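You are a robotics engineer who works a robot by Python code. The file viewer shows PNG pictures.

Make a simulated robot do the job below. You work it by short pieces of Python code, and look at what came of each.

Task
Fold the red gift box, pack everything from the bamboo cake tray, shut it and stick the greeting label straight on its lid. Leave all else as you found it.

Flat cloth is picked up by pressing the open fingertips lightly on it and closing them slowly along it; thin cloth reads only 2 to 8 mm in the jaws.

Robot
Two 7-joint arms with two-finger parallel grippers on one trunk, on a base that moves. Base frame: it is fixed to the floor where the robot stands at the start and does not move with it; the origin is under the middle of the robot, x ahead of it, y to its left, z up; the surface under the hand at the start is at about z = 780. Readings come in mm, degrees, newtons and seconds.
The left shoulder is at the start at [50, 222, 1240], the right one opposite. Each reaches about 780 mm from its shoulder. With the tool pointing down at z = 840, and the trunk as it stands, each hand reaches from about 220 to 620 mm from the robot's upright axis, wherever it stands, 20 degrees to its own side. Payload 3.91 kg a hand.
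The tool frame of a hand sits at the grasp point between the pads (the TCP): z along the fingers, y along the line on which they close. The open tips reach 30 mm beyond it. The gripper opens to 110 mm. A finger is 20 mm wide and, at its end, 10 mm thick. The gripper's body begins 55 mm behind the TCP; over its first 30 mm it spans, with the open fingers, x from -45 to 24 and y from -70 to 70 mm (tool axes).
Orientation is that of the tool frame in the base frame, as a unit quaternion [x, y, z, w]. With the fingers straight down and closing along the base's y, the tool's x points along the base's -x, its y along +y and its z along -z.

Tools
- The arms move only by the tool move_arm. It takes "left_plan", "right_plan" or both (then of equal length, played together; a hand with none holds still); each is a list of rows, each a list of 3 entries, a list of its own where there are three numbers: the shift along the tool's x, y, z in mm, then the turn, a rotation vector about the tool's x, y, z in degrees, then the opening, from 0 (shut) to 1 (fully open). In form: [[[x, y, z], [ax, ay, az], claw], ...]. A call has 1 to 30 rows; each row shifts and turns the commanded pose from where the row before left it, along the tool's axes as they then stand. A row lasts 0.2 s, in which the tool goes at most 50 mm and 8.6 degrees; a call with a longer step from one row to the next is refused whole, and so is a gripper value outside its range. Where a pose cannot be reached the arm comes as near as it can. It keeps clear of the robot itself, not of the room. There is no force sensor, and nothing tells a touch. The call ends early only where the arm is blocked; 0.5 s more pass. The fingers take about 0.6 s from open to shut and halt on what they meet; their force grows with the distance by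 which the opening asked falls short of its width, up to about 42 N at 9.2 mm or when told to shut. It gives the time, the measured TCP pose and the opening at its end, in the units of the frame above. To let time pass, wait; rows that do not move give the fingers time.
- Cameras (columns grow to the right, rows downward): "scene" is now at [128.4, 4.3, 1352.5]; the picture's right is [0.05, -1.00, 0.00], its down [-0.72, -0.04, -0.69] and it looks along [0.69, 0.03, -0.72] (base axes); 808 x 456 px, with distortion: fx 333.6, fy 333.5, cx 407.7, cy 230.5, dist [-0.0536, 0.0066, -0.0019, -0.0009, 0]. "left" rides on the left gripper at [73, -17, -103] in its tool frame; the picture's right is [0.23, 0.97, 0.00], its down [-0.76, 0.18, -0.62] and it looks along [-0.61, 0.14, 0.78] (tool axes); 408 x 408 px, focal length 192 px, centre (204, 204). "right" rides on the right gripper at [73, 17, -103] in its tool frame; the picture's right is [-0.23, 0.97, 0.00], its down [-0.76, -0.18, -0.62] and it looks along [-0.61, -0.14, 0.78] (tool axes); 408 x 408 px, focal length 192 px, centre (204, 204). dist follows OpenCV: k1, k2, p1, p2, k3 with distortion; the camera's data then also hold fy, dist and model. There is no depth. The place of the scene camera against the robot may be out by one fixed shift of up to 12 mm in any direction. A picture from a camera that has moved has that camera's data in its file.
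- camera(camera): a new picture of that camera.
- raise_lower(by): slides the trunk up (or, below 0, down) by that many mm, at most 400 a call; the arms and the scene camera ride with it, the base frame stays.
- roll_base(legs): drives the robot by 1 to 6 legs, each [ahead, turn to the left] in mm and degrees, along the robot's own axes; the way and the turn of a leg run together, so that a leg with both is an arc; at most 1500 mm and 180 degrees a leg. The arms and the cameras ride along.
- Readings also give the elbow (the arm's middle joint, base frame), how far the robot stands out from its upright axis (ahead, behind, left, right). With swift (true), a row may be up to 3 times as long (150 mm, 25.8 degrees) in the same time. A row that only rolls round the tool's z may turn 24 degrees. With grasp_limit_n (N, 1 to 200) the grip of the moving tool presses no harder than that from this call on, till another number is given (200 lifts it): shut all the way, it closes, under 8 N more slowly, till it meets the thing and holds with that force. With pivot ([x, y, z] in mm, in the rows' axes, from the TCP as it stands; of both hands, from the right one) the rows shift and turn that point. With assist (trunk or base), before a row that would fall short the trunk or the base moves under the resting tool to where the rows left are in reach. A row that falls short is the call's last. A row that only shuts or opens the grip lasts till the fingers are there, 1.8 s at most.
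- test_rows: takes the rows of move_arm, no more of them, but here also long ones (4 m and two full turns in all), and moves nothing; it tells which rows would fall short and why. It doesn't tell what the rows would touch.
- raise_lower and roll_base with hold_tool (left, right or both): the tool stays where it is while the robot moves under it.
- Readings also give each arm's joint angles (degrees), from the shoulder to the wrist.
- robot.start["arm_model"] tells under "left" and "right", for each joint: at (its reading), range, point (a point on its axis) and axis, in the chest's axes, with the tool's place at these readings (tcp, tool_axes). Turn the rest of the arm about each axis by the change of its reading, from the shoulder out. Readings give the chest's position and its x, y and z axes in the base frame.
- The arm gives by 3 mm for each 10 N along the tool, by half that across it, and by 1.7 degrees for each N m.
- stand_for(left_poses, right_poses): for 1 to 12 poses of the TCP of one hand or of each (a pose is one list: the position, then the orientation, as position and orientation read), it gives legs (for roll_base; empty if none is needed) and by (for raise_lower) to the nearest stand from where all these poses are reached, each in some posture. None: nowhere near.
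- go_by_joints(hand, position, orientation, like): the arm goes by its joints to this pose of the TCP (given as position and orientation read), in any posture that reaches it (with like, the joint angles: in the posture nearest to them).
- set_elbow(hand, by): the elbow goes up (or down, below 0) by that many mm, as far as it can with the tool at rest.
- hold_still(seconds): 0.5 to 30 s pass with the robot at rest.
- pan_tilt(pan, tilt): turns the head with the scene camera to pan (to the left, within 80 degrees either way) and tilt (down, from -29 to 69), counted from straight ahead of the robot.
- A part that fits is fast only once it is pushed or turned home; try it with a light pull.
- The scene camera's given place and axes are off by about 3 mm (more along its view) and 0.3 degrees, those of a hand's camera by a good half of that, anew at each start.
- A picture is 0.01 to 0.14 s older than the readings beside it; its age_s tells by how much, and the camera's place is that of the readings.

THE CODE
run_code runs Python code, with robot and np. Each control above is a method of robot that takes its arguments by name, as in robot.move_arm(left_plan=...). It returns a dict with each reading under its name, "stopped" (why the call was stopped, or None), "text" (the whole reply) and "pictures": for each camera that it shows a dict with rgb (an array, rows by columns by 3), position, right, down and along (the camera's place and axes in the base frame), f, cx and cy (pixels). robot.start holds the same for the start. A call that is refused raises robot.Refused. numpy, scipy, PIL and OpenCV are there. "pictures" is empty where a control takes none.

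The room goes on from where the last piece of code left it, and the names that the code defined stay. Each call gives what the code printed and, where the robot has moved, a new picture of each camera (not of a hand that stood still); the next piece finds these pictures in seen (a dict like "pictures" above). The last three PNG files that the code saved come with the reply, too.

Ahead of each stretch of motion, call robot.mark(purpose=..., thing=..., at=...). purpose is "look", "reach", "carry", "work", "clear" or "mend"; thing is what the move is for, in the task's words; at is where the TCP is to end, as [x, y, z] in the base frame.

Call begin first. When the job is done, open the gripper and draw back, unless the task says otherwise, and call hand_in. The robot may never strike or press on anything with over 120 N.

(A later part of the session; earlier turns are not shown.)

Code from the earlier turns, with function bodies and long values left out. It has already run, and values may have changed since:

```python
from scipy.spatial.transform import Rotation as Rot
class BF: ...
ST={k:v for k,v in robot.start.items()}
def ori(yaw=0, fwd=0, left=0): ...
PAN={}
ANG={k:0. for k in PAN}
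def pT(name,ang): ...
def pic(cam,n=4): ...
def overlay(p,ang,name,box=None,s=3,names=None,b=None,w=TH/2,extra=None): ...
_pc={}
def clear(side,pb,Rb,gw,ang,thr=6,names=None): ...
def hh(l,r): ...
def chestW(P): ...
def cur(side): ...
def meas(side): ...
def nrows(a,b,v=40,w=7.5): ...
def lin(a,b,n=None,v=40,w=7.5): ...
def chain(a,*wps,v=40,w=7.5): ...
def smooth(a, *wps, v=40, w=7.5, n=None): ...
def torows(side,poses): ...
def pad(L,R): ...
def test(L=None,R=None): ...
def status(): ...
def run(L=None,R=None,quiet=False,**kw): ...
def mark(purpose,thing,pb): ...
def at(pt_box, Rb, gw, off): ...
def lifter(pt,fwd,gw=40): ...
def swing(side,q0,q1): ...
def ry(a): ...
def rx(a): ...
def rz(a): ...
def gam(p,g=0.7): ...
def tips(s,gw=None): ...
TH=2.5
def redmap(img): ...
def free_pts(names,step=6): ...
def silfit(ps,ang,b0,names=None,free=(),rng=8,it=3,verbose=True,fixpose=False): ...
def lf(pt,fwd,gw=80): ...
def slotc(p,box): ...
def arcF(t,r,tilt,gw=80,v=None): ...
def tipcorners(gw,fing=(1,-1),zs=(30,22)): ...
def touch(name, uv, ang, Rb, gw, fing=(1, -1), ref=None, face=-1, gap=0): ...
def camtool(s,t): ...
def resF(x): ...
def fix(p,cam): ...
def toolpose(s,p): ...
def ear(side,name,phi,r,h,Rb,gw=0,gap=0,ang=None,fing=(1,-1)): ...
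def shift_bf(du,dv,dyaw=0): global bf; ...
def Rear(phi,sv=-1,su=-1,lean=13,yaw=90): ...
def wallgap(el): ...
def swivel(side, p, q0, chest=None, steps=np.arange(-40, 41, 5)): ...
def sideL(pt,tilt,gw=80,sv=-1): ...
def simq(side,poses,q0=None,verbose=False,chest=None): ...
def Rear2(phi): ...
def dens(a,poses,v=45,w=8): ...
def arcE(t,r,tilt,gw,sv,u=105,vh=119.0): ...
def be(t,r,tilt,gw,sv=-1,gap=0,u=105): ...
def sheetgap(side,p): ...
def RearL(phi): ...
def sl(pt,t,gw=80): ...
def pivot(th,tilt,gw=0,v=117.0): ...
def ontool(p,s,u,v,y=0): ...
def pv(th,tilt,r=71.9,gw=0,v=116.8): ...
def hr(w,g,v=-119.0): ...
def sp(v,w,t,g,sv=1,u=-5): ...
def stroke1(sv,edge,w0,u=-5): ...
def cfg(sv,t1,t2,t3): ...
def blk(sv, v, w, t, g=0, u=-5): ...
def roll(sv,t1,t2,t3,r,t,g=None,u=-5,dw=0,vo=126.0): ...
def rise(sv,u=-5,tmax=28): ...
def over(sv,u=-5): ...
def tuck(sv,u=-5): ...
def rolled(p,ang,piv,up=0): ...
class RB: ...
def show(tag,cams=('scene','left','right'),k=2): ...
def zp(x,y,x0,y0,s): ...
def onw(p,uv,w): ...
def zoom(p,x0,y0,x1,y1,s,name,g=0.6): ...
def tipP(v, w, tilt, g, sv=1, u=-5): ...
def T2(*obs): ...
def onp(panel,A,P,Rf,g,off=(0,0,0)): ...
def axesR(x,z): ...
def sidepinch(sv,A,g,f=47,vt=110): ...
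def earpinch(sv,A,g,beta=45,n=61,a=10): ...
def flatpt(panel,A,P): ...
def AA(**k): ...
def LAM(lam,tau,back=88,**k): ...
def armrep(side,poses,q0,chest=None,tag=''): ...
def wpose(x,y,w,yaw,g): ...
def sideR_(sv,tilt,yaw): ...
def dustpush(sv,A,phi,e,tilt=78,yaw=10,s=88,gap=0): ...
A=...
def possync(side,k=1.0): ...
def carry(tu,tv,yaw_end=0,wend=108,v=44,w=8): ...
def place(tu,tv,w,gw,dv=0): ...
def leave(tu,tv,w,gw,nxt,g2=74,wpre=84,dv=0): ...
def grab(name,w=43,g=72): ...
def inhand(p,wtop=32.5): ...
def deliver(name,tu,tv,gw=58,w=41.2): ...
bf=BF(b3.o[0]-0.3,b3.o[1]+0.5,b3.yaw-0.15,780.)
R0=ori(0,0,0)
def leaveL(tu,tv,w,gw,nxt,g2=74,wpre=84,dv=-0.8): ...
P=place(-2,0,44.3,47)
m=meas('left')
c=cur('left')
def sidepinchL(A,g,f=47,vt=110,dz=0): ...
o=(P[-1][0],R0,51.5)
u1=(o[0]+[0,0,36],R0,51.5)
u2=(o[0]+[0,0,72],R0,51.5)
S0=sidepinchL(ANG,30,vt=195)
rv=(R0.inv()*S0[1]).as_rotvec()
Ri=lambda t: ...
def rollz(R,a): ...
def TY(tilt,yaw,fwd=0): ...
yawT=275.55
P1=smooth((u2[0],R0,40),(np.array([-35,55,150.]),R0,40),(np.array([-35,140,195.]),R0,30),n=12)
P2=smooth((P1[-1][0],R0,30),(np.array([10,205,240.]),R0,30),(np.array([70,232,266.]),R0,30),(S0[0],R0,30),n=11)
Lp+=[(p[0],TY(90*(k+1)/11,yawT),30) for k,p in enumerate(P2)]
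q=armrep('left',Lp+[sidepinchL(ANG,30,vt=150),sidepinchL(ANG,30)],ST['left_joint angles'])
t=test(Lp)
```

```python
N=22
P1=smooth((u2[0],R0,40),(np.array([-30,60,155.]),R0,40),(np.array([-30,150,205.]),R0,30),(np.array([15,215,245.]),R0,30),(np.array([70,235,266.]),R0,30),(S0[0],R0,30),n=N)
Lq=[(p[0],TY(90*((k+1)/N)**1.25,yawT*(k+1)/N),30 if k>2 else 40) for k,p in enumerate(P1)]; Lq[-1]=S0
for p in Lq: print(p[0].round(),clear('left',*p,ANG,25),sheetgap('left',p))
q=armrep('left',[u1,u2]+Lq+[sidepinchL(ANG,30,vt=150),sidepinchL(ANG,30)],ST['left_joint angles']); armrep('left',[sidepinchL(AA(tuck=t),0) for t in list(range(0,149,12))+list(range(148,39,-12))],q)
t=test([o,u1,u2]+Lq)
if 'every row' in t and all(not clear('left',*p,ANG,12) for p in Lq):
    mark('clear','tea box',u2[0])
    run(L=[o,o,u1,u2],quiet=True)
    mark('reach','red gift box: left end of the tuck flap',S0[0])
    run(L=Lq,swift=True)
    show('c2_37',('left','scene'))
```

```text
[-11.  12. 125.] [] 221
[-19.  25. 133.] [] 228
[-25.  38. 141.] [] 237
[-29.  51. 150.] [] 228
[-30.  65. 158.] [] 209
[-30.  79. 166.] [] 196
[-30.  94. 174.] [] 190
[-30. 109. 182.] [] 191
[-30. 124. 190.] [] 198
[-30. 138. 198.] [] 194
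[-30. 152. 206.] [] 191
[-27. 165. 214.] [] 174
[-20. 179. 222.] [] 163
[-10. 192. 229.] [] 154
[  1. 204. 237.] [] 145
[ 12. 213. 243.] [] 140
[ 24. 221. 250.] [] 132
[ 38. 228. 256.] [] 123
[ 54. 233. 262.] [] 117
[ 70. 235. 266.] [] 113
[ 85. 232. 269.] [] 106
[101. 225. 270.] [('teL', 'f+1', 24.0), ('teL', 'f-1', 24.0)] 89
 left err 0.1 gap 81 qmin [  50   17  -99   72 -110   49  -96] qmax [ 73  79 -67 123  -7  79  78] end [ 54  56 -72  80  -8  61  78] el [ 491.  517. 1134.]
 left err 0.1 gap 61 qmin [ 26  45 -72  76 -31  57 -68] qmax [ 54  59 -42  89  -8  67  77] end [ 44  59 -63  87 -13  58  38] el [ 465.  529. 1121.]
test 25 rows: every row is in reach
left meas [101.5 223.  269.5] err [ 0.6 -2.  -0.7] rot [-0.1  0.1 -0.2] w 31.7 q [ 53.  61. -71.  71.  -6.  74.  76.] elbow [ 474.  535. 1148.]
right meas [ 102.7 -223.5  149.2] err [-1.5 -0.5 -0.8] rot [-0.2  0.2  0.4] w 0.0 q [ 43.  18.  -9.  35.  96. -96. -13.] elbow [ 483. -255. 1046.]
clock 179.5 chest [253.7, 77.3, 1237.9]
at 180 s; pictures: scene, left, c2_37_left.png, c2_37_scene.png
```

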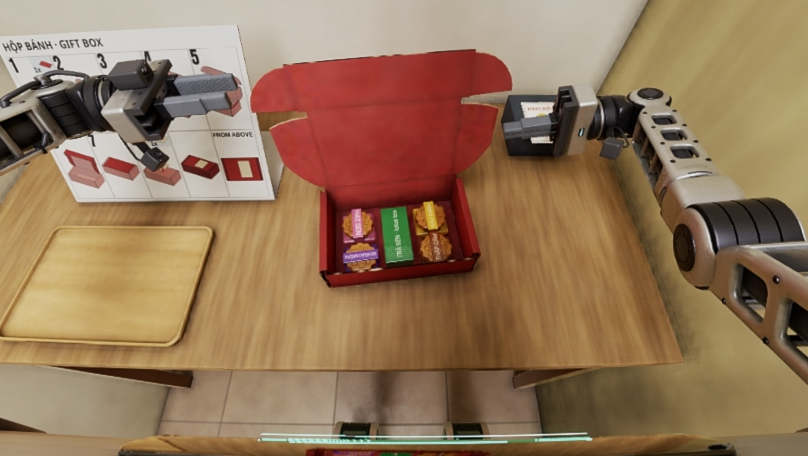

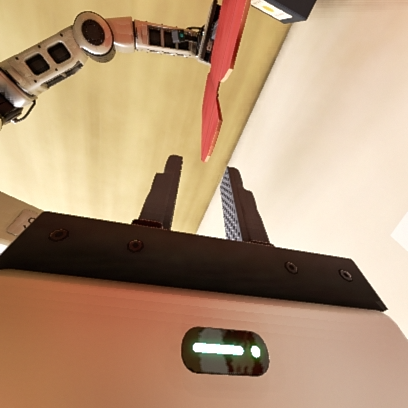

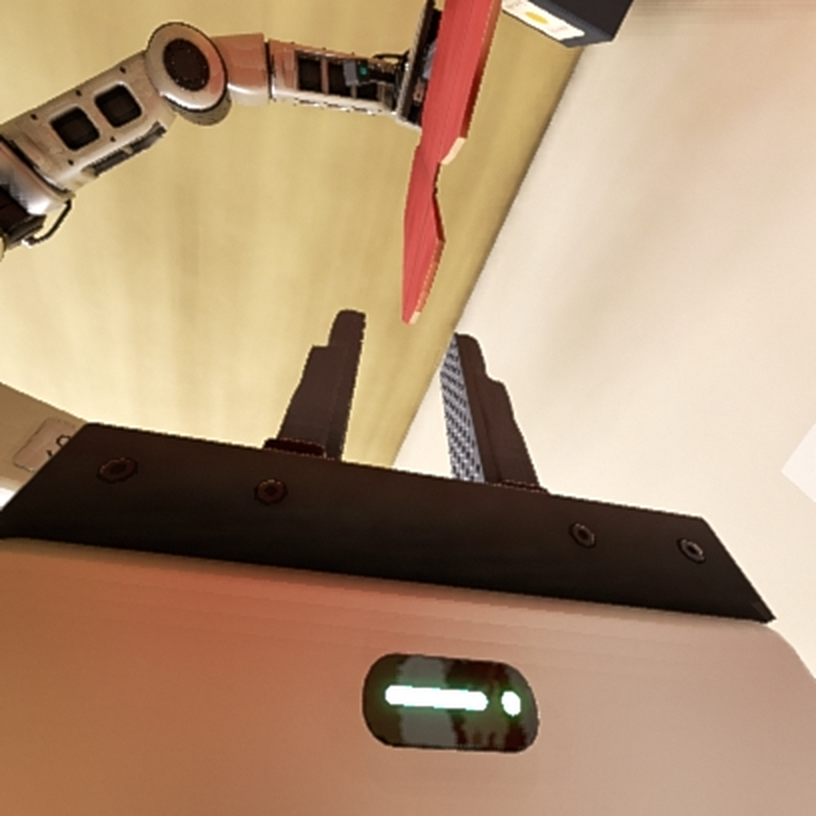

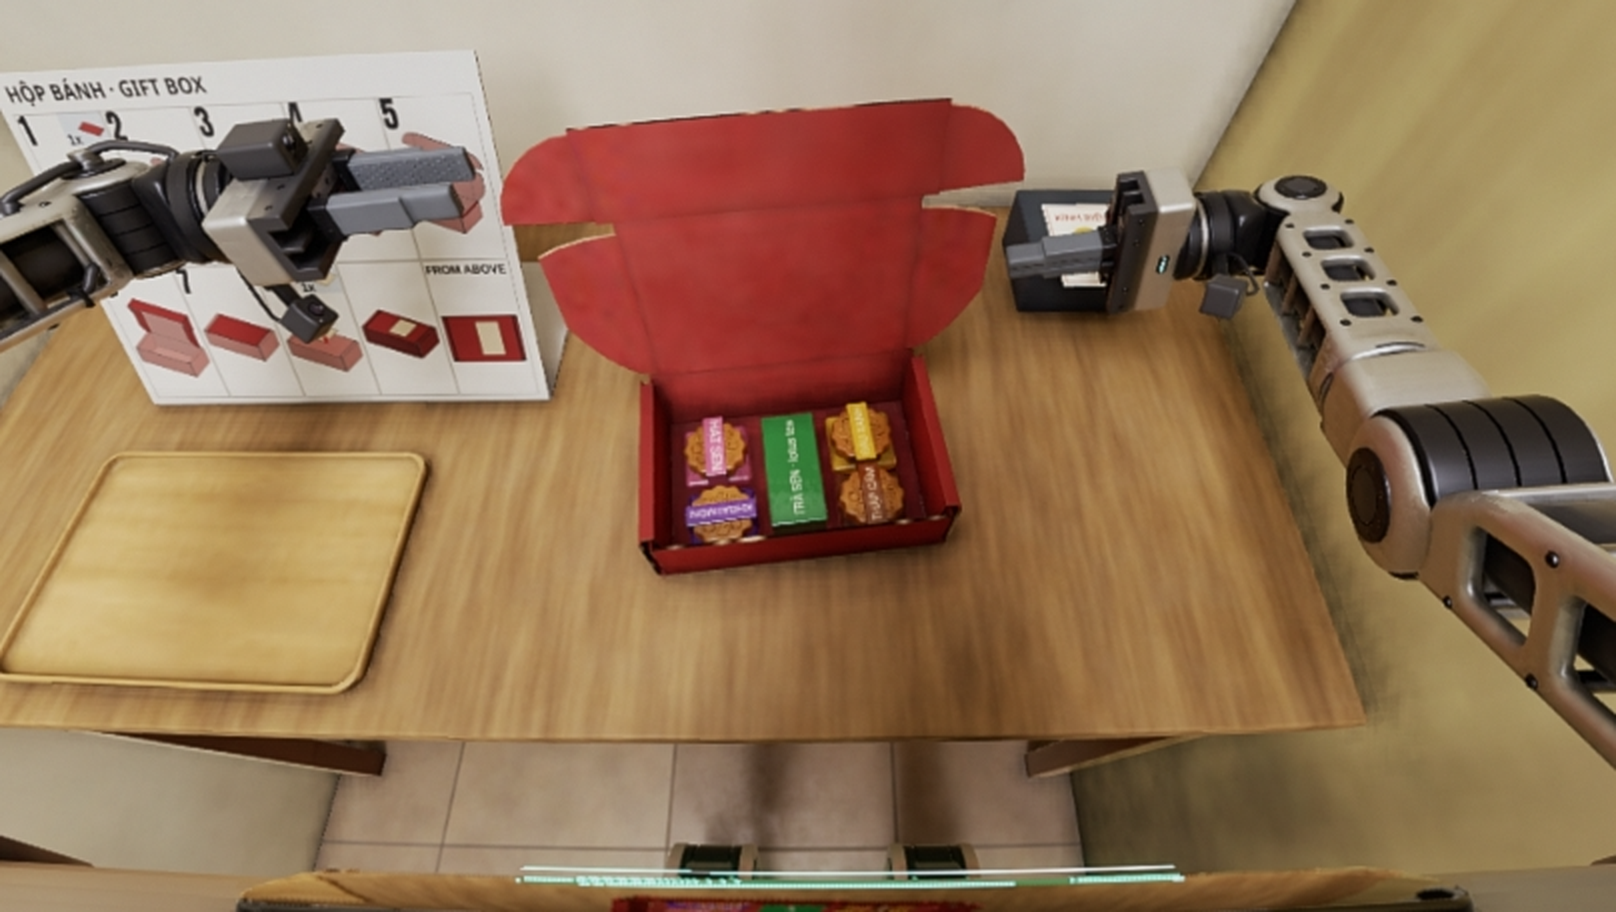

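```python
pL=pic('left',4); pR=pic('right',4); pS=pic('scene',6)
NL=['lid','tuck','teL','teR','dustL','dustR']
overlay(pL,ANG,'c2_38_L.png',(150,0,290,200),6,NL);
overlay(pR,ANG,'c2_38_R.png',(60,0,408,200),4,NL+['back','sideR','spineR']);
overlay(pS,ANG,'c2_38_S.png',(240,35,525,300),4,NL+['back','front','spineL','spineR']);
```

```text
at 180 s; pictures: c2_38_L.png, c2_38_R.png, c2_38_S.png
```

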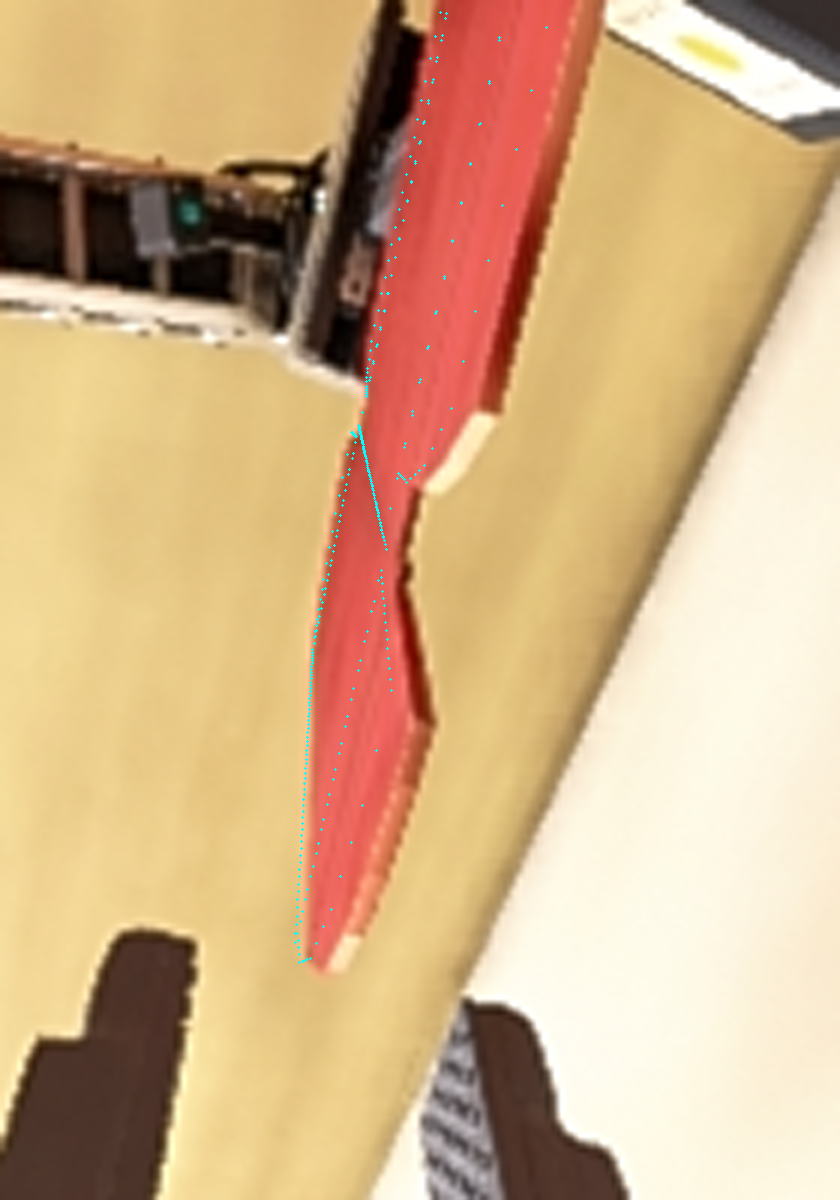

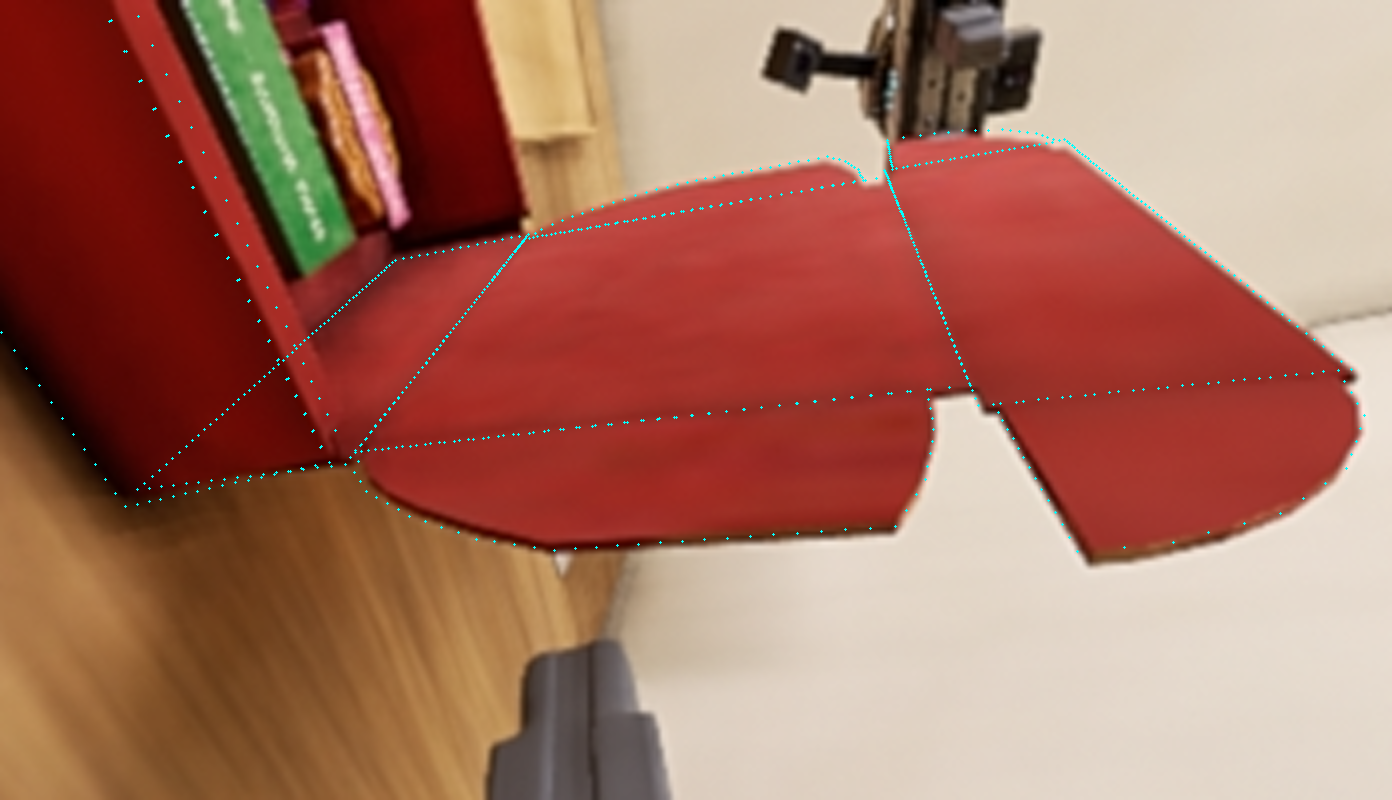

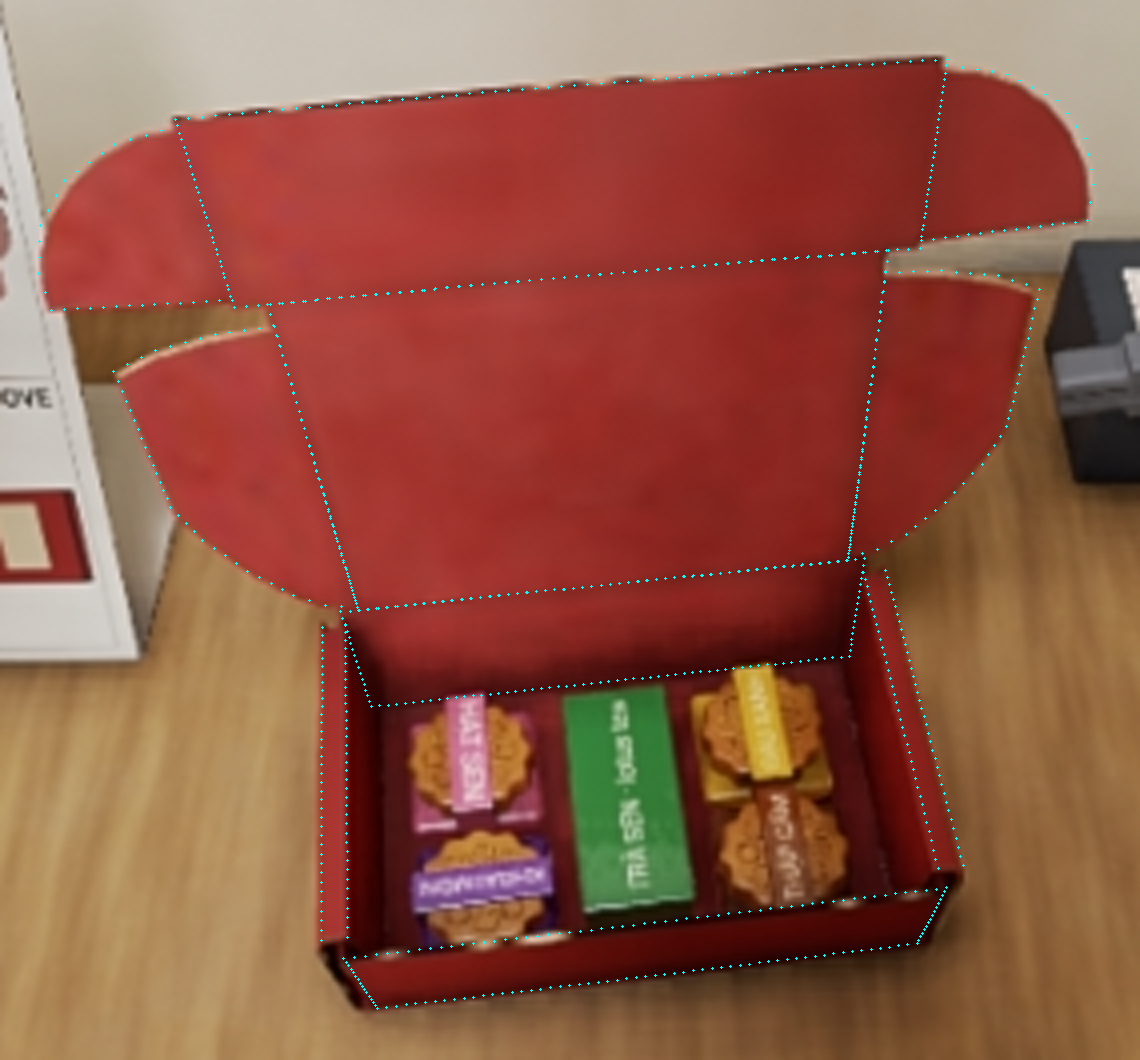

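```python
ANG.update(back=85.5,lid=-1.1,tuck=-0.3)
P=[sidepinchL(ANG,g,vt=v) for v,g in [(165,28),(135,22),(110,16)]]+[sidepinchL(ANG,0)]
mark('reach','red gift box: left end of the tuck flap',P[-1][0])
run(L=P,grasp_limit_n=200)
assert ST['left_width']>1
TT=np.linspace(0,148,19)[1:]
P=[sidepinchL(AA(tuck=t,lid=-1.1+3*min(1,t/60)),0,dz=-2*min(1,t/25)) for t in TT]
assert 'every row' in test(P)
mark('work','red gift box: crease the tuck flap',P[-1][0])
run(L=P)
pR=pic('right',4); pS=pic('scene',4)
A=AA(tuck=148,lid=1.9)
overlay(pR,A,'c2_39_R.png',(60,0,408,200),4,NL+['back','sideR','spineR']);
overlay(pS,A,'c2_39_S.png',(200,35,525,300),4,NL+['back','front','spineL','spineR']);
```

```text
left meas [101.6 141.3 267.4] err [-0.6  1.3 -2.7] rot [-0.   0.   0.3] w 2.3 q [ 53.  55. -72.  79.  -8.  61.  78.] elbow [ 493.  516. 1132.]
right meas [ 102.8 -223.5  149.2] err [-1.4 -0.5 -0.8] rot [-0.2  0.2  0.4] w 0.0 q [ 43.  18.  -9.  35.  96. -96. -13.] elbow [ 483. -255. 1046.]
clock 181.4 chest [253.8, 77.2, 1237.9]
test 18 rows: every row is in reach
Traceback (most recent call last):
  File "code123", line 10, in <module>
    run(L=P)
    ~~~^^^^^
  File "code13", line 58, in run
    r=robot.move_arm(**k); upd(r)
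Refused: row 1 steps farther than a row can; nothing moved
at 181 s; pictures: scene, left
```

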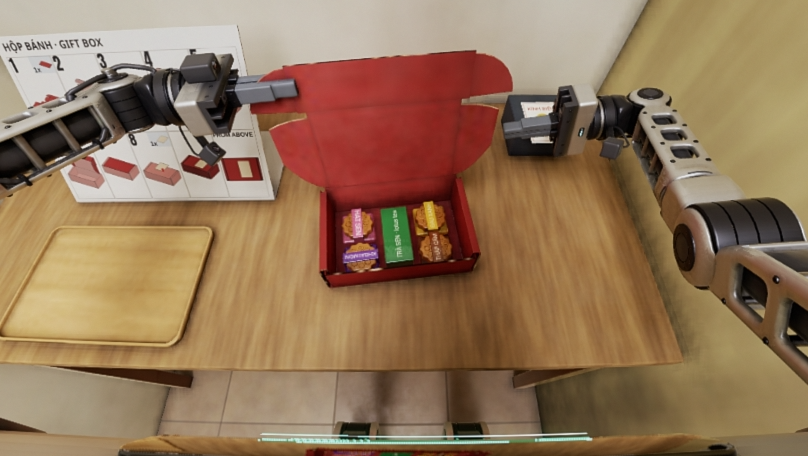

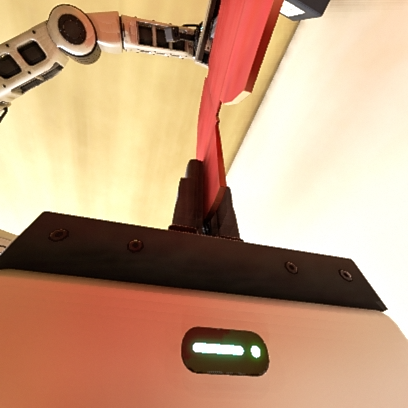

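```python
TT=np.linspace(0,148,20)[1:]
P=[sidepinchL(AA(tuck=t,lid=-1.1+3*t/148),0,dz=-0.8*min(1,t/25)) for t in TT]
mark('work','red gift box: crease the tuck flap',P[-1][0])
run(L=P)
pR=pic('right',4); pS=pic('scene',4)
A=AA(tuck=148,lid=1.9)
overlay(pR,A,'c2_39_R.png',(60,0,408,200),4,NL+['back','sideR','spineR']);
overlay(pS,A,'c2_39_S.png',(200,35,525,300),4,NL+['back','front','spineL','spineR']);
```

```text
left meas [ 62.6 141.8 190.3] err [-0.1  1.8  5.9] rot [-0.4 -1.1 -0.7] w 2.4 q [ 26.  46. -42.  77. -30.  67. -72.] elbow [ 447.  492. 1050.]
right meas [ 100.7 -223.6  149.3] err [-3.5 -0.6 -0.7] rot [-0.2  0.1  0.4] w 0.0 q [ 43.  18.  -9.  35.  96. -96. -13.] elbow [ 488. -258. 1045.]
clock 185.6 chest [253.0, 77.8, 1237.2]
at 186 s; pictures: scene, left, c2_39_R.png, c2_39_S.png
```

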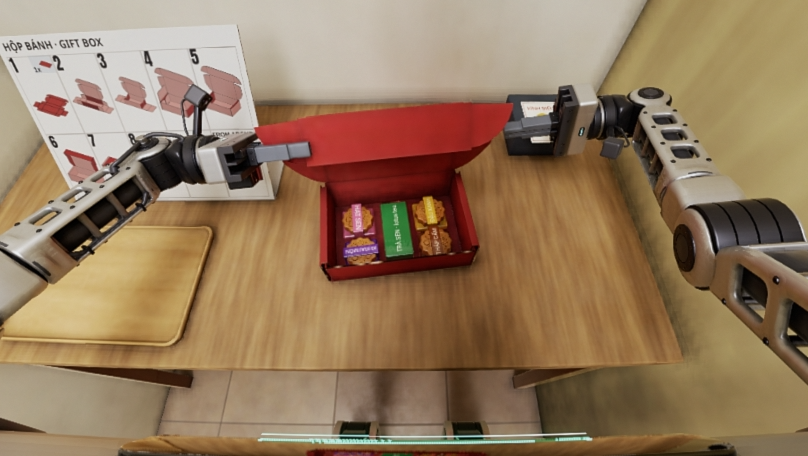

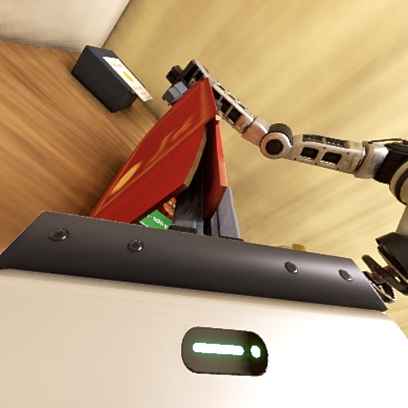

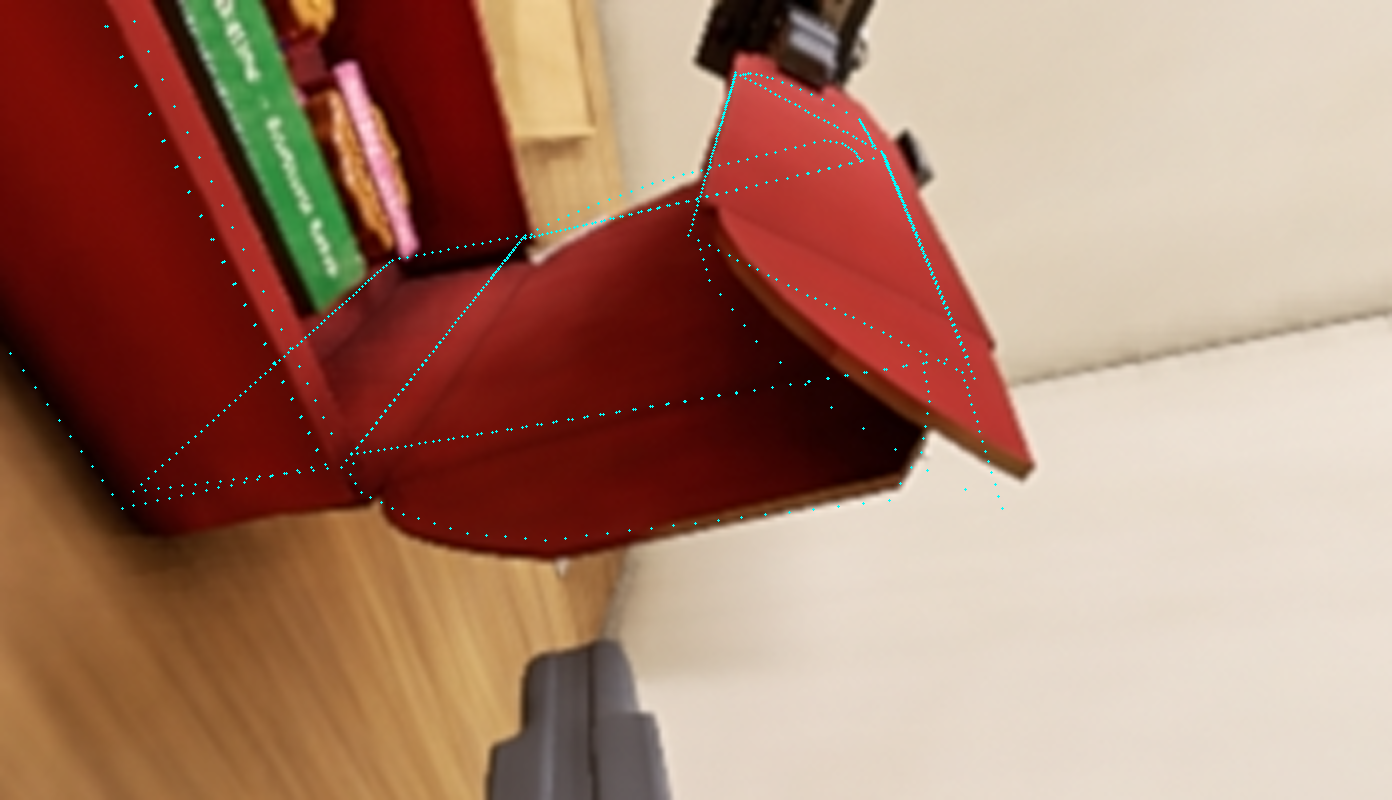

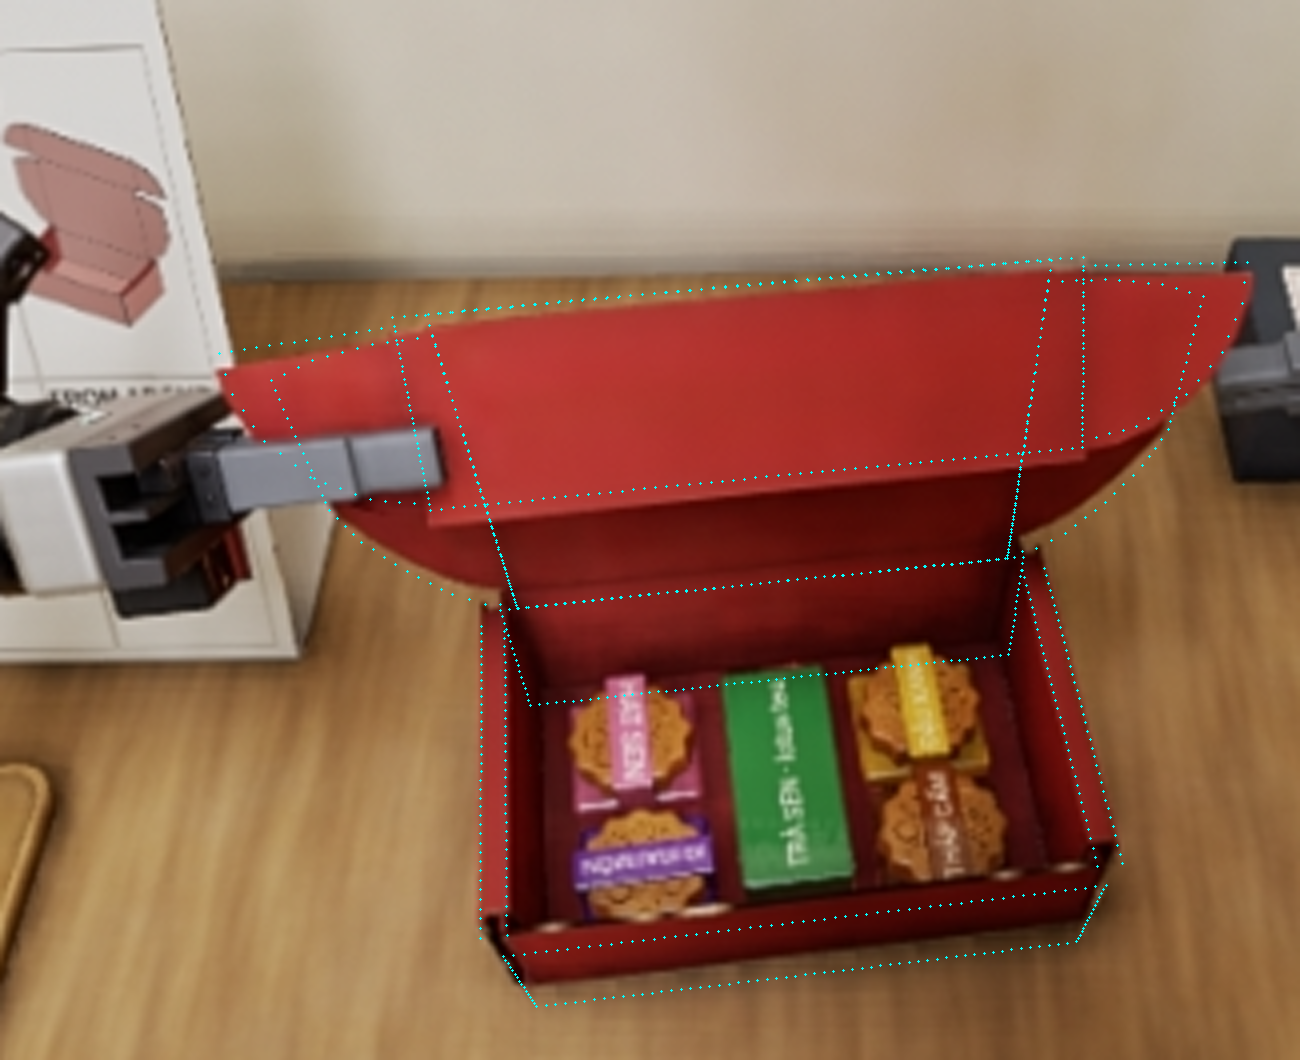

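```python
pL=pic('left',4)
bb=BF(*bf.W([12,1,0])[:2],bf.yaw,780.)
NA=['front','sideL','sideR','tuck','teL','teR','dustL','dustR']
b4,a4=silfit([pS,pR],AA(tuck=140,lid=9),bb,NA,['lid','tuck'],rng=6,it=4)
print(bf.B(b4.o))
A=AA(**a4)
overlay(pR,A,'c2_40_R.png',(60,0,408,200),4,NL+['back','sideR','spineR'],b=b4);
overlay(pL,A,'c2_40_L.png',(80,60,260,240),6,NL,b=b4);
overlay(pS,A,'c2_40_S.png',(200,35,525,300),4,NL+['back','front','spineL','spineR'],b=b4);
```

```text
fit [670.46  70.84   2.84   8.11 145.95] n [231, 80] mad 0.7
[11.06406335 -0.04689963  0.        ]
at 186 s; pictures: c2_40_R.png, c2_40_L.png, c2_40_S.png
```

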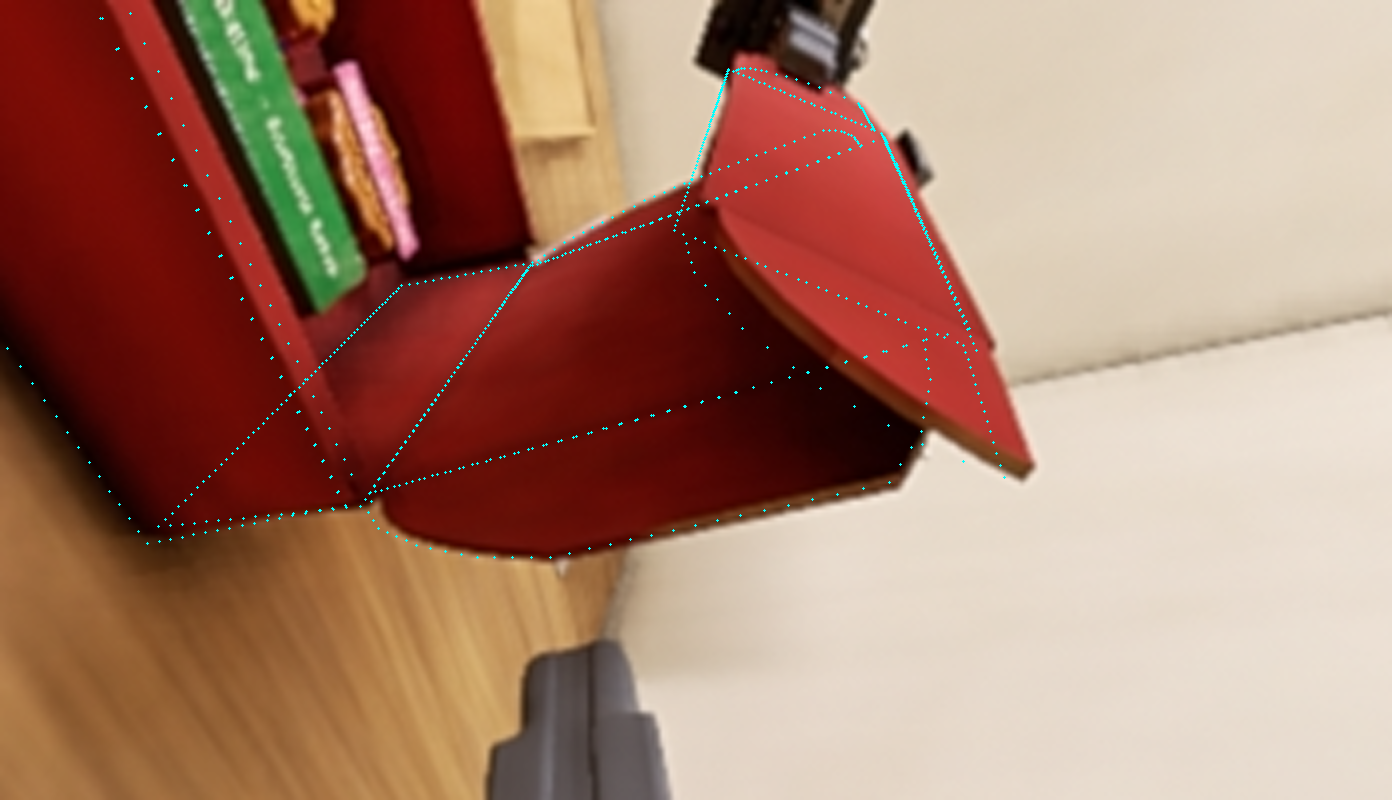

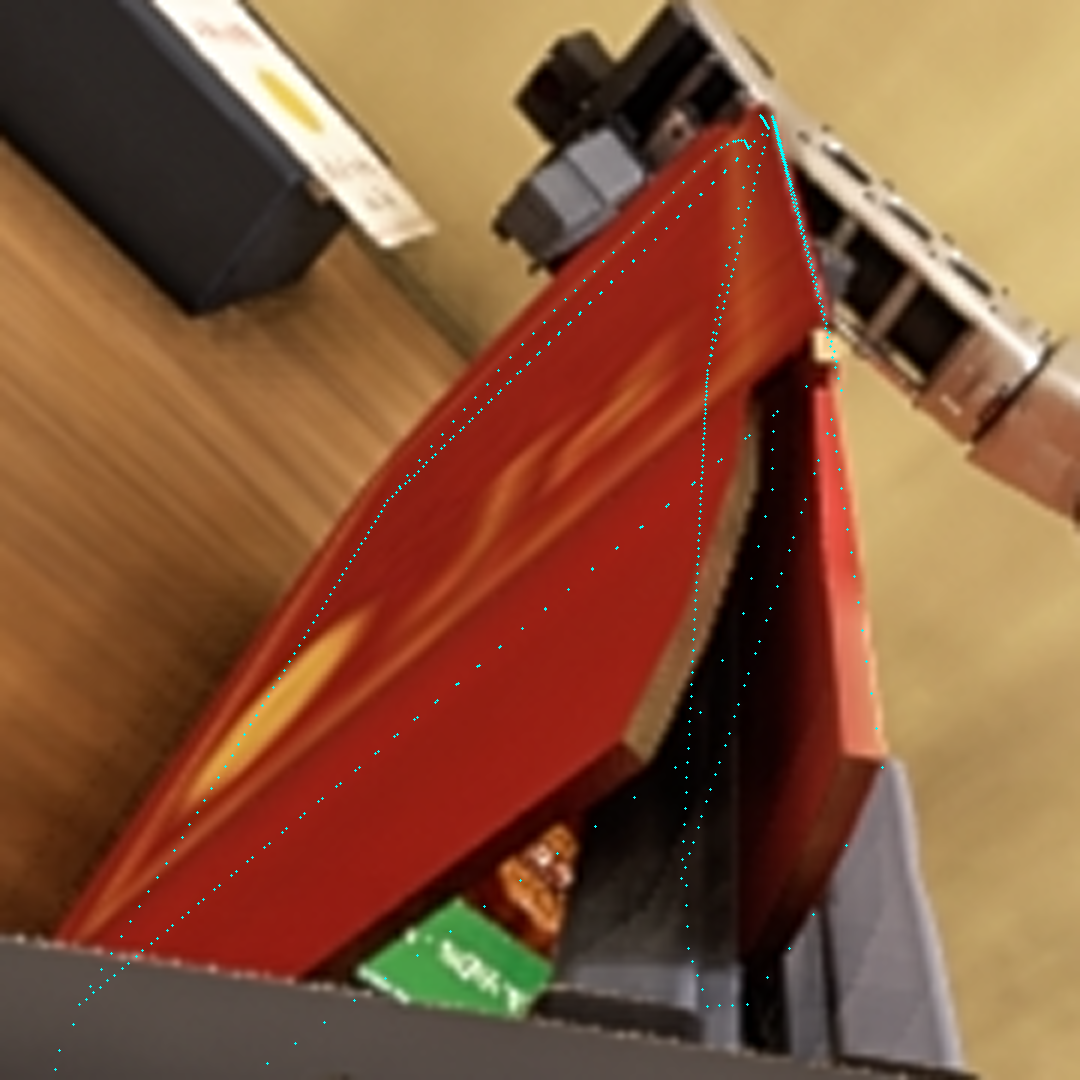

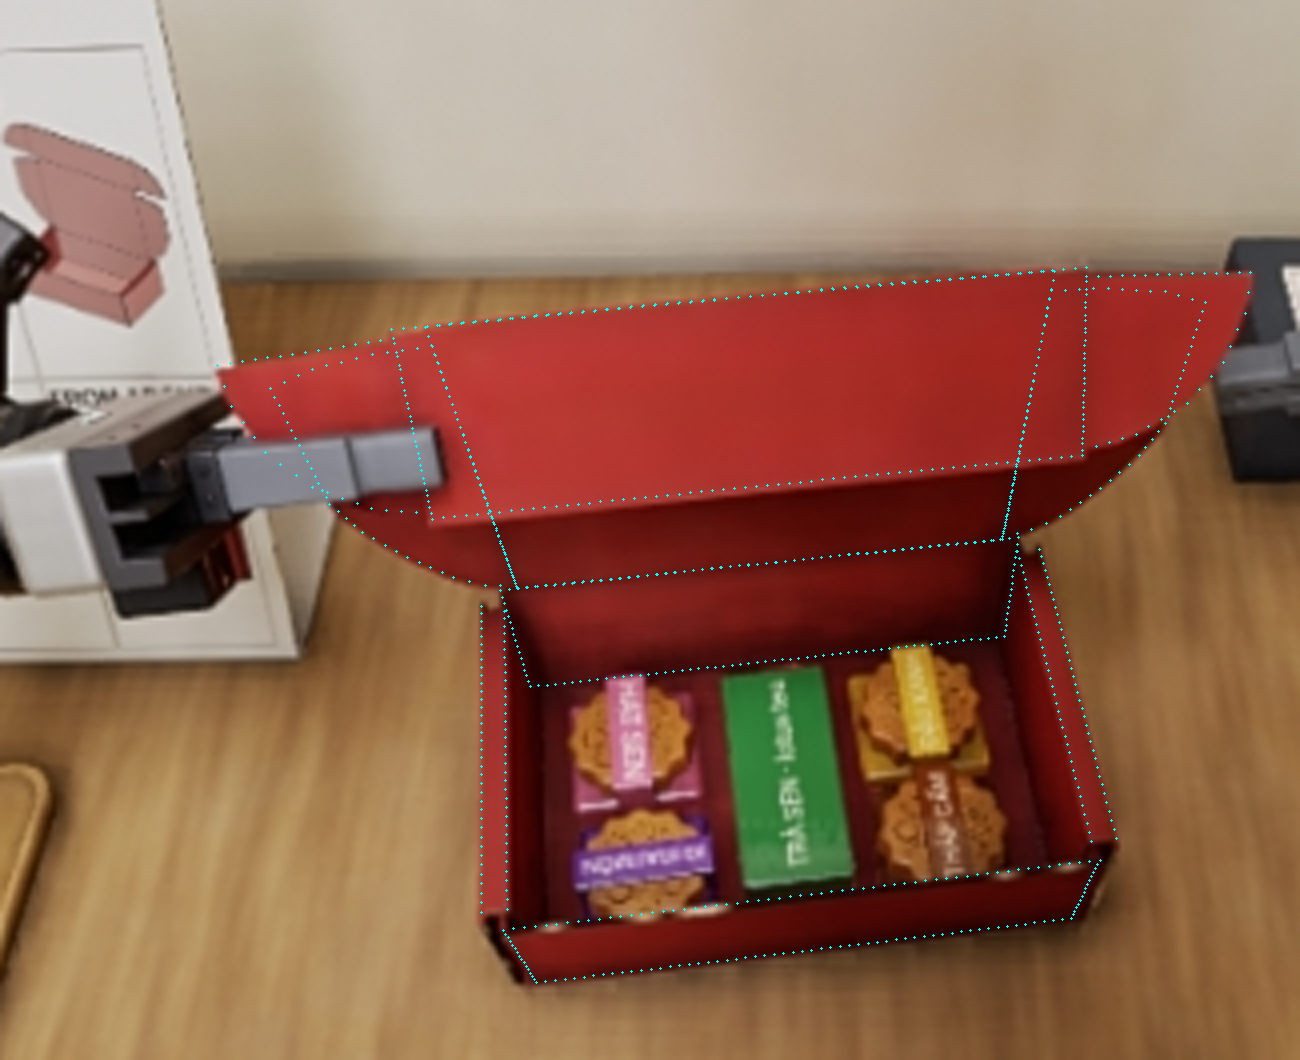

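```python
print(bf.o,bf.yaw); bf=BF(b4.o[0]-0.2,b4.o[1]-0.3,2.8,780.); R0=ori(0,0,0)
m=meas('left'); c=cur('left'); print(m[0],c[0])
for lid in (6,7,8,9):
    Rt=m[1]; fdir=-Rt.apply([1,0,0]); ang=np.degrees(np.arctan2(fdir[2],fdir[0]))%360
    tau=ang-85.5-lid; A=AA(lid=lid,tuck=tau); Rp,t=pT('tuck',A)
    print(lid,round(tau,1),(Rp.T@(m[0]-t)-[300,0,TH/2]).round(1))
```

```text
[659.40699302  70.34811206 780.        ] 2.7716688675786427
[ 51.84310596 142.10084526 190.3       ] [ 51.89742135 140.31123286 184.39340769]
6 145.0 [ 42.7 142.1  -3.4]
7 144.0 [ 41.1 142.1  -1.2]
8 143.0 [ 39.5 142.1   1. ]
9 142.0 [ 37.9 142.1   3.1]
at 186 s; pictures: none, as the robot has not moved
```

```python
CR=301.5
PAN['lid']=('back',(145,0),(0,-1),[(145,-109),(145,109),(CR,109),(CR,-109)])
PAN['tuck']=('lid',(CR,0),(0,-1),[(CR,-120.5),(CR,120.5),(368,120.5),(368,-120.5)])
for n,s in (('teL',1),('teR',-1)):
    PAN[n]=('tuck',(0,s*120.5),(s,0),[(x+0.8,y) for x,y in PAN[n][3]])
_pc.clear()
def holdT(A,dz=0): 
    p=onp('tuck',A,[CR+42.2,140.3,TH/2],axesR([-1,0,0],[0,-1,0]),0); return (p[0]+[0,0,dz],p[1],0)
print(holdT(AA(lid=7.5,tuck=142.4))[0],cur('left')[0],np.degrees((holdT(AA(lid=7.5,tuck=142.4))[1]*cur('left')[1].inv()).as_rotvec()))
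Lp=[holdT(AA(lid=6.5,tuck=150.5),-2)]+[holdT(AA(lid=6.5+6*k/14,tuck=150.5-112.5*k/14),-1) for k in range(1,15)]
AH=AA(lid=12.5,tuck=38)
seq=[dustpush(-1,AH,ph,e,82,y,77) for ph,e,y in [(0,46,-8),(20,48,-8),(45,48,-8),(70,47,-8),(95,44,-8),(120,40,-8),(140,38,-8),(150,38,-8)]]
for p,A in seq: print(A['dustR'],p[0].round(),clear('right',*p,A,10))
wait=(seq[0][0][0]+[14,0,0],seq[0][0][1],0); c=cur('right'); print(c[0],wait[0])
Rp=[c]*10+smooth(c,(np.array([wait[0][0],-208,149]),wait[1],0),wait,n=5)
for p,l,k in zip(Rp,Lp,range(15)): 
    if k>8: print(p[0].round(),clear('right',*p,AA(lid=6.5+6*k/14,tuck=150.5-112.5*k/14),15))
armrep('right',Rp+[p for p,A in seq],ST['right_joint angles']); t=test(Lp,Rp)
assert 'every row' in t
mark('work','red gift box: hold the lid by its tuck flap',Lp[-1][0])
run(L=Lp,R=Rp)
pR=pic('right',4); pS=pic('scene',4)
b4,a4=silfit([pS,pR],AH,bf,NA,['lid','tuck'],rng=6,it=4); print(bf.B(b4.o))
overlay(pR,AH,'c2_41_R.png',(60,0,408,240),4,NL+['back','sideR','spineR']);
overlay(pS,AH,'c2_41_S.png',(200,35,545,300),4,NL+['back','front','spineL','spineR']);
```

```text
[ 50.18163532 140.3        190.58954613] [ 51.89742135 140.31123286 184.39340769] [-3.18055471e-15  0.00000000e+00  2.83311324e-02]
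0 [  81. -180.  154.] [('dustR', 'f+1', 0.2), ('dustR', 'F+1', 6.8), ('dustR', 'f-1', -1.2), ('dustR', 'F-1', 8.4)]
20 [  64. -183.  150.] [('dustR', 'f+1', 1.1), ('dustR', 'f-1', 0.2)]
45 [  45. -175.  145.] [('dustR', 'f+1', 0.2), ('dustR', 'f-1', 0.1)]
70 [  34. -158.  141.] [('dustR', 'f+1', 0.3), ('dustR', 'f-1', 0.8)]
95 [  27. -138.  139.] [('dustR', 'f+1', 0.1), ('dustR', 'f-1', 1.6)]
120 [  22. -120.  139.] [('dustR', 'f+1', 0.3), ('dustR', 'f-1', 2.2)]
140 [  32. -110.  140.] [('dustR', 'f+1', 0.4), ('dustR', 'f-1', 2.2)]
150 [  37. -106.  141.] [('dustR', 'f+1', 0.3), ('dustR', 'f-1', 2.2)]
[  93.2243225  -222.64963231  149.99998369] [  94.56749373 -180.0395965   153.83004609]
[  93. -223.  150.] []
[  94. -217.  149.] []
[  95. -209.  149.] []
[  95. -201.  149.] [('dustR', 'f+1', 14.7), ('dustR', 'f-1', 13.7)]
[  95. -191.  151.] [('dustR', 'f+1', 14.3), ('dustR', 'f-1', 13.0)]
[  95. -180.  154.] [('dustR', 'f+1', 13.9), ('dustR', 'f-1', 12.5)]
 right err 0.1 gap 44 qmin [ 19  11  -9  29  96 -97 -16] qmax [ 45  18  -6  71  99 -85  -1] end [ 22  11  -9  68  96 -85  -1] el [ 408. -213.  973.]
test 15 rows: every row is in reach
left meas [ 30.8 140.9 253.6] err [0.6 0.6 1.3] rot [ 0.1 -0.9  0.3] w 2.4 q [ 37.  62. -60.  94. -13.  55.  24.] elbow [ 443.  542. 1118.]
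right meas [  91.8 -180.7  154.3] err [-2.7 -0.7  0.5] rot [-0.4 -0.   0. ] w 0.0 q [ 40.  14.  -8.  41.  97. -94. -10.] elbow [ 482. -235. 1028.]
clock 189.0 chest [252.6, 78.0, 1237.1]
fit [671.5   70.92   3.27  12.59  38.95] n [176, 86] mad 1.0
[1.25270109 0.32390379 0.        ]
at 189 s; pictures: scene, right, left, c2_41_R.png, c2_41_S.png
```

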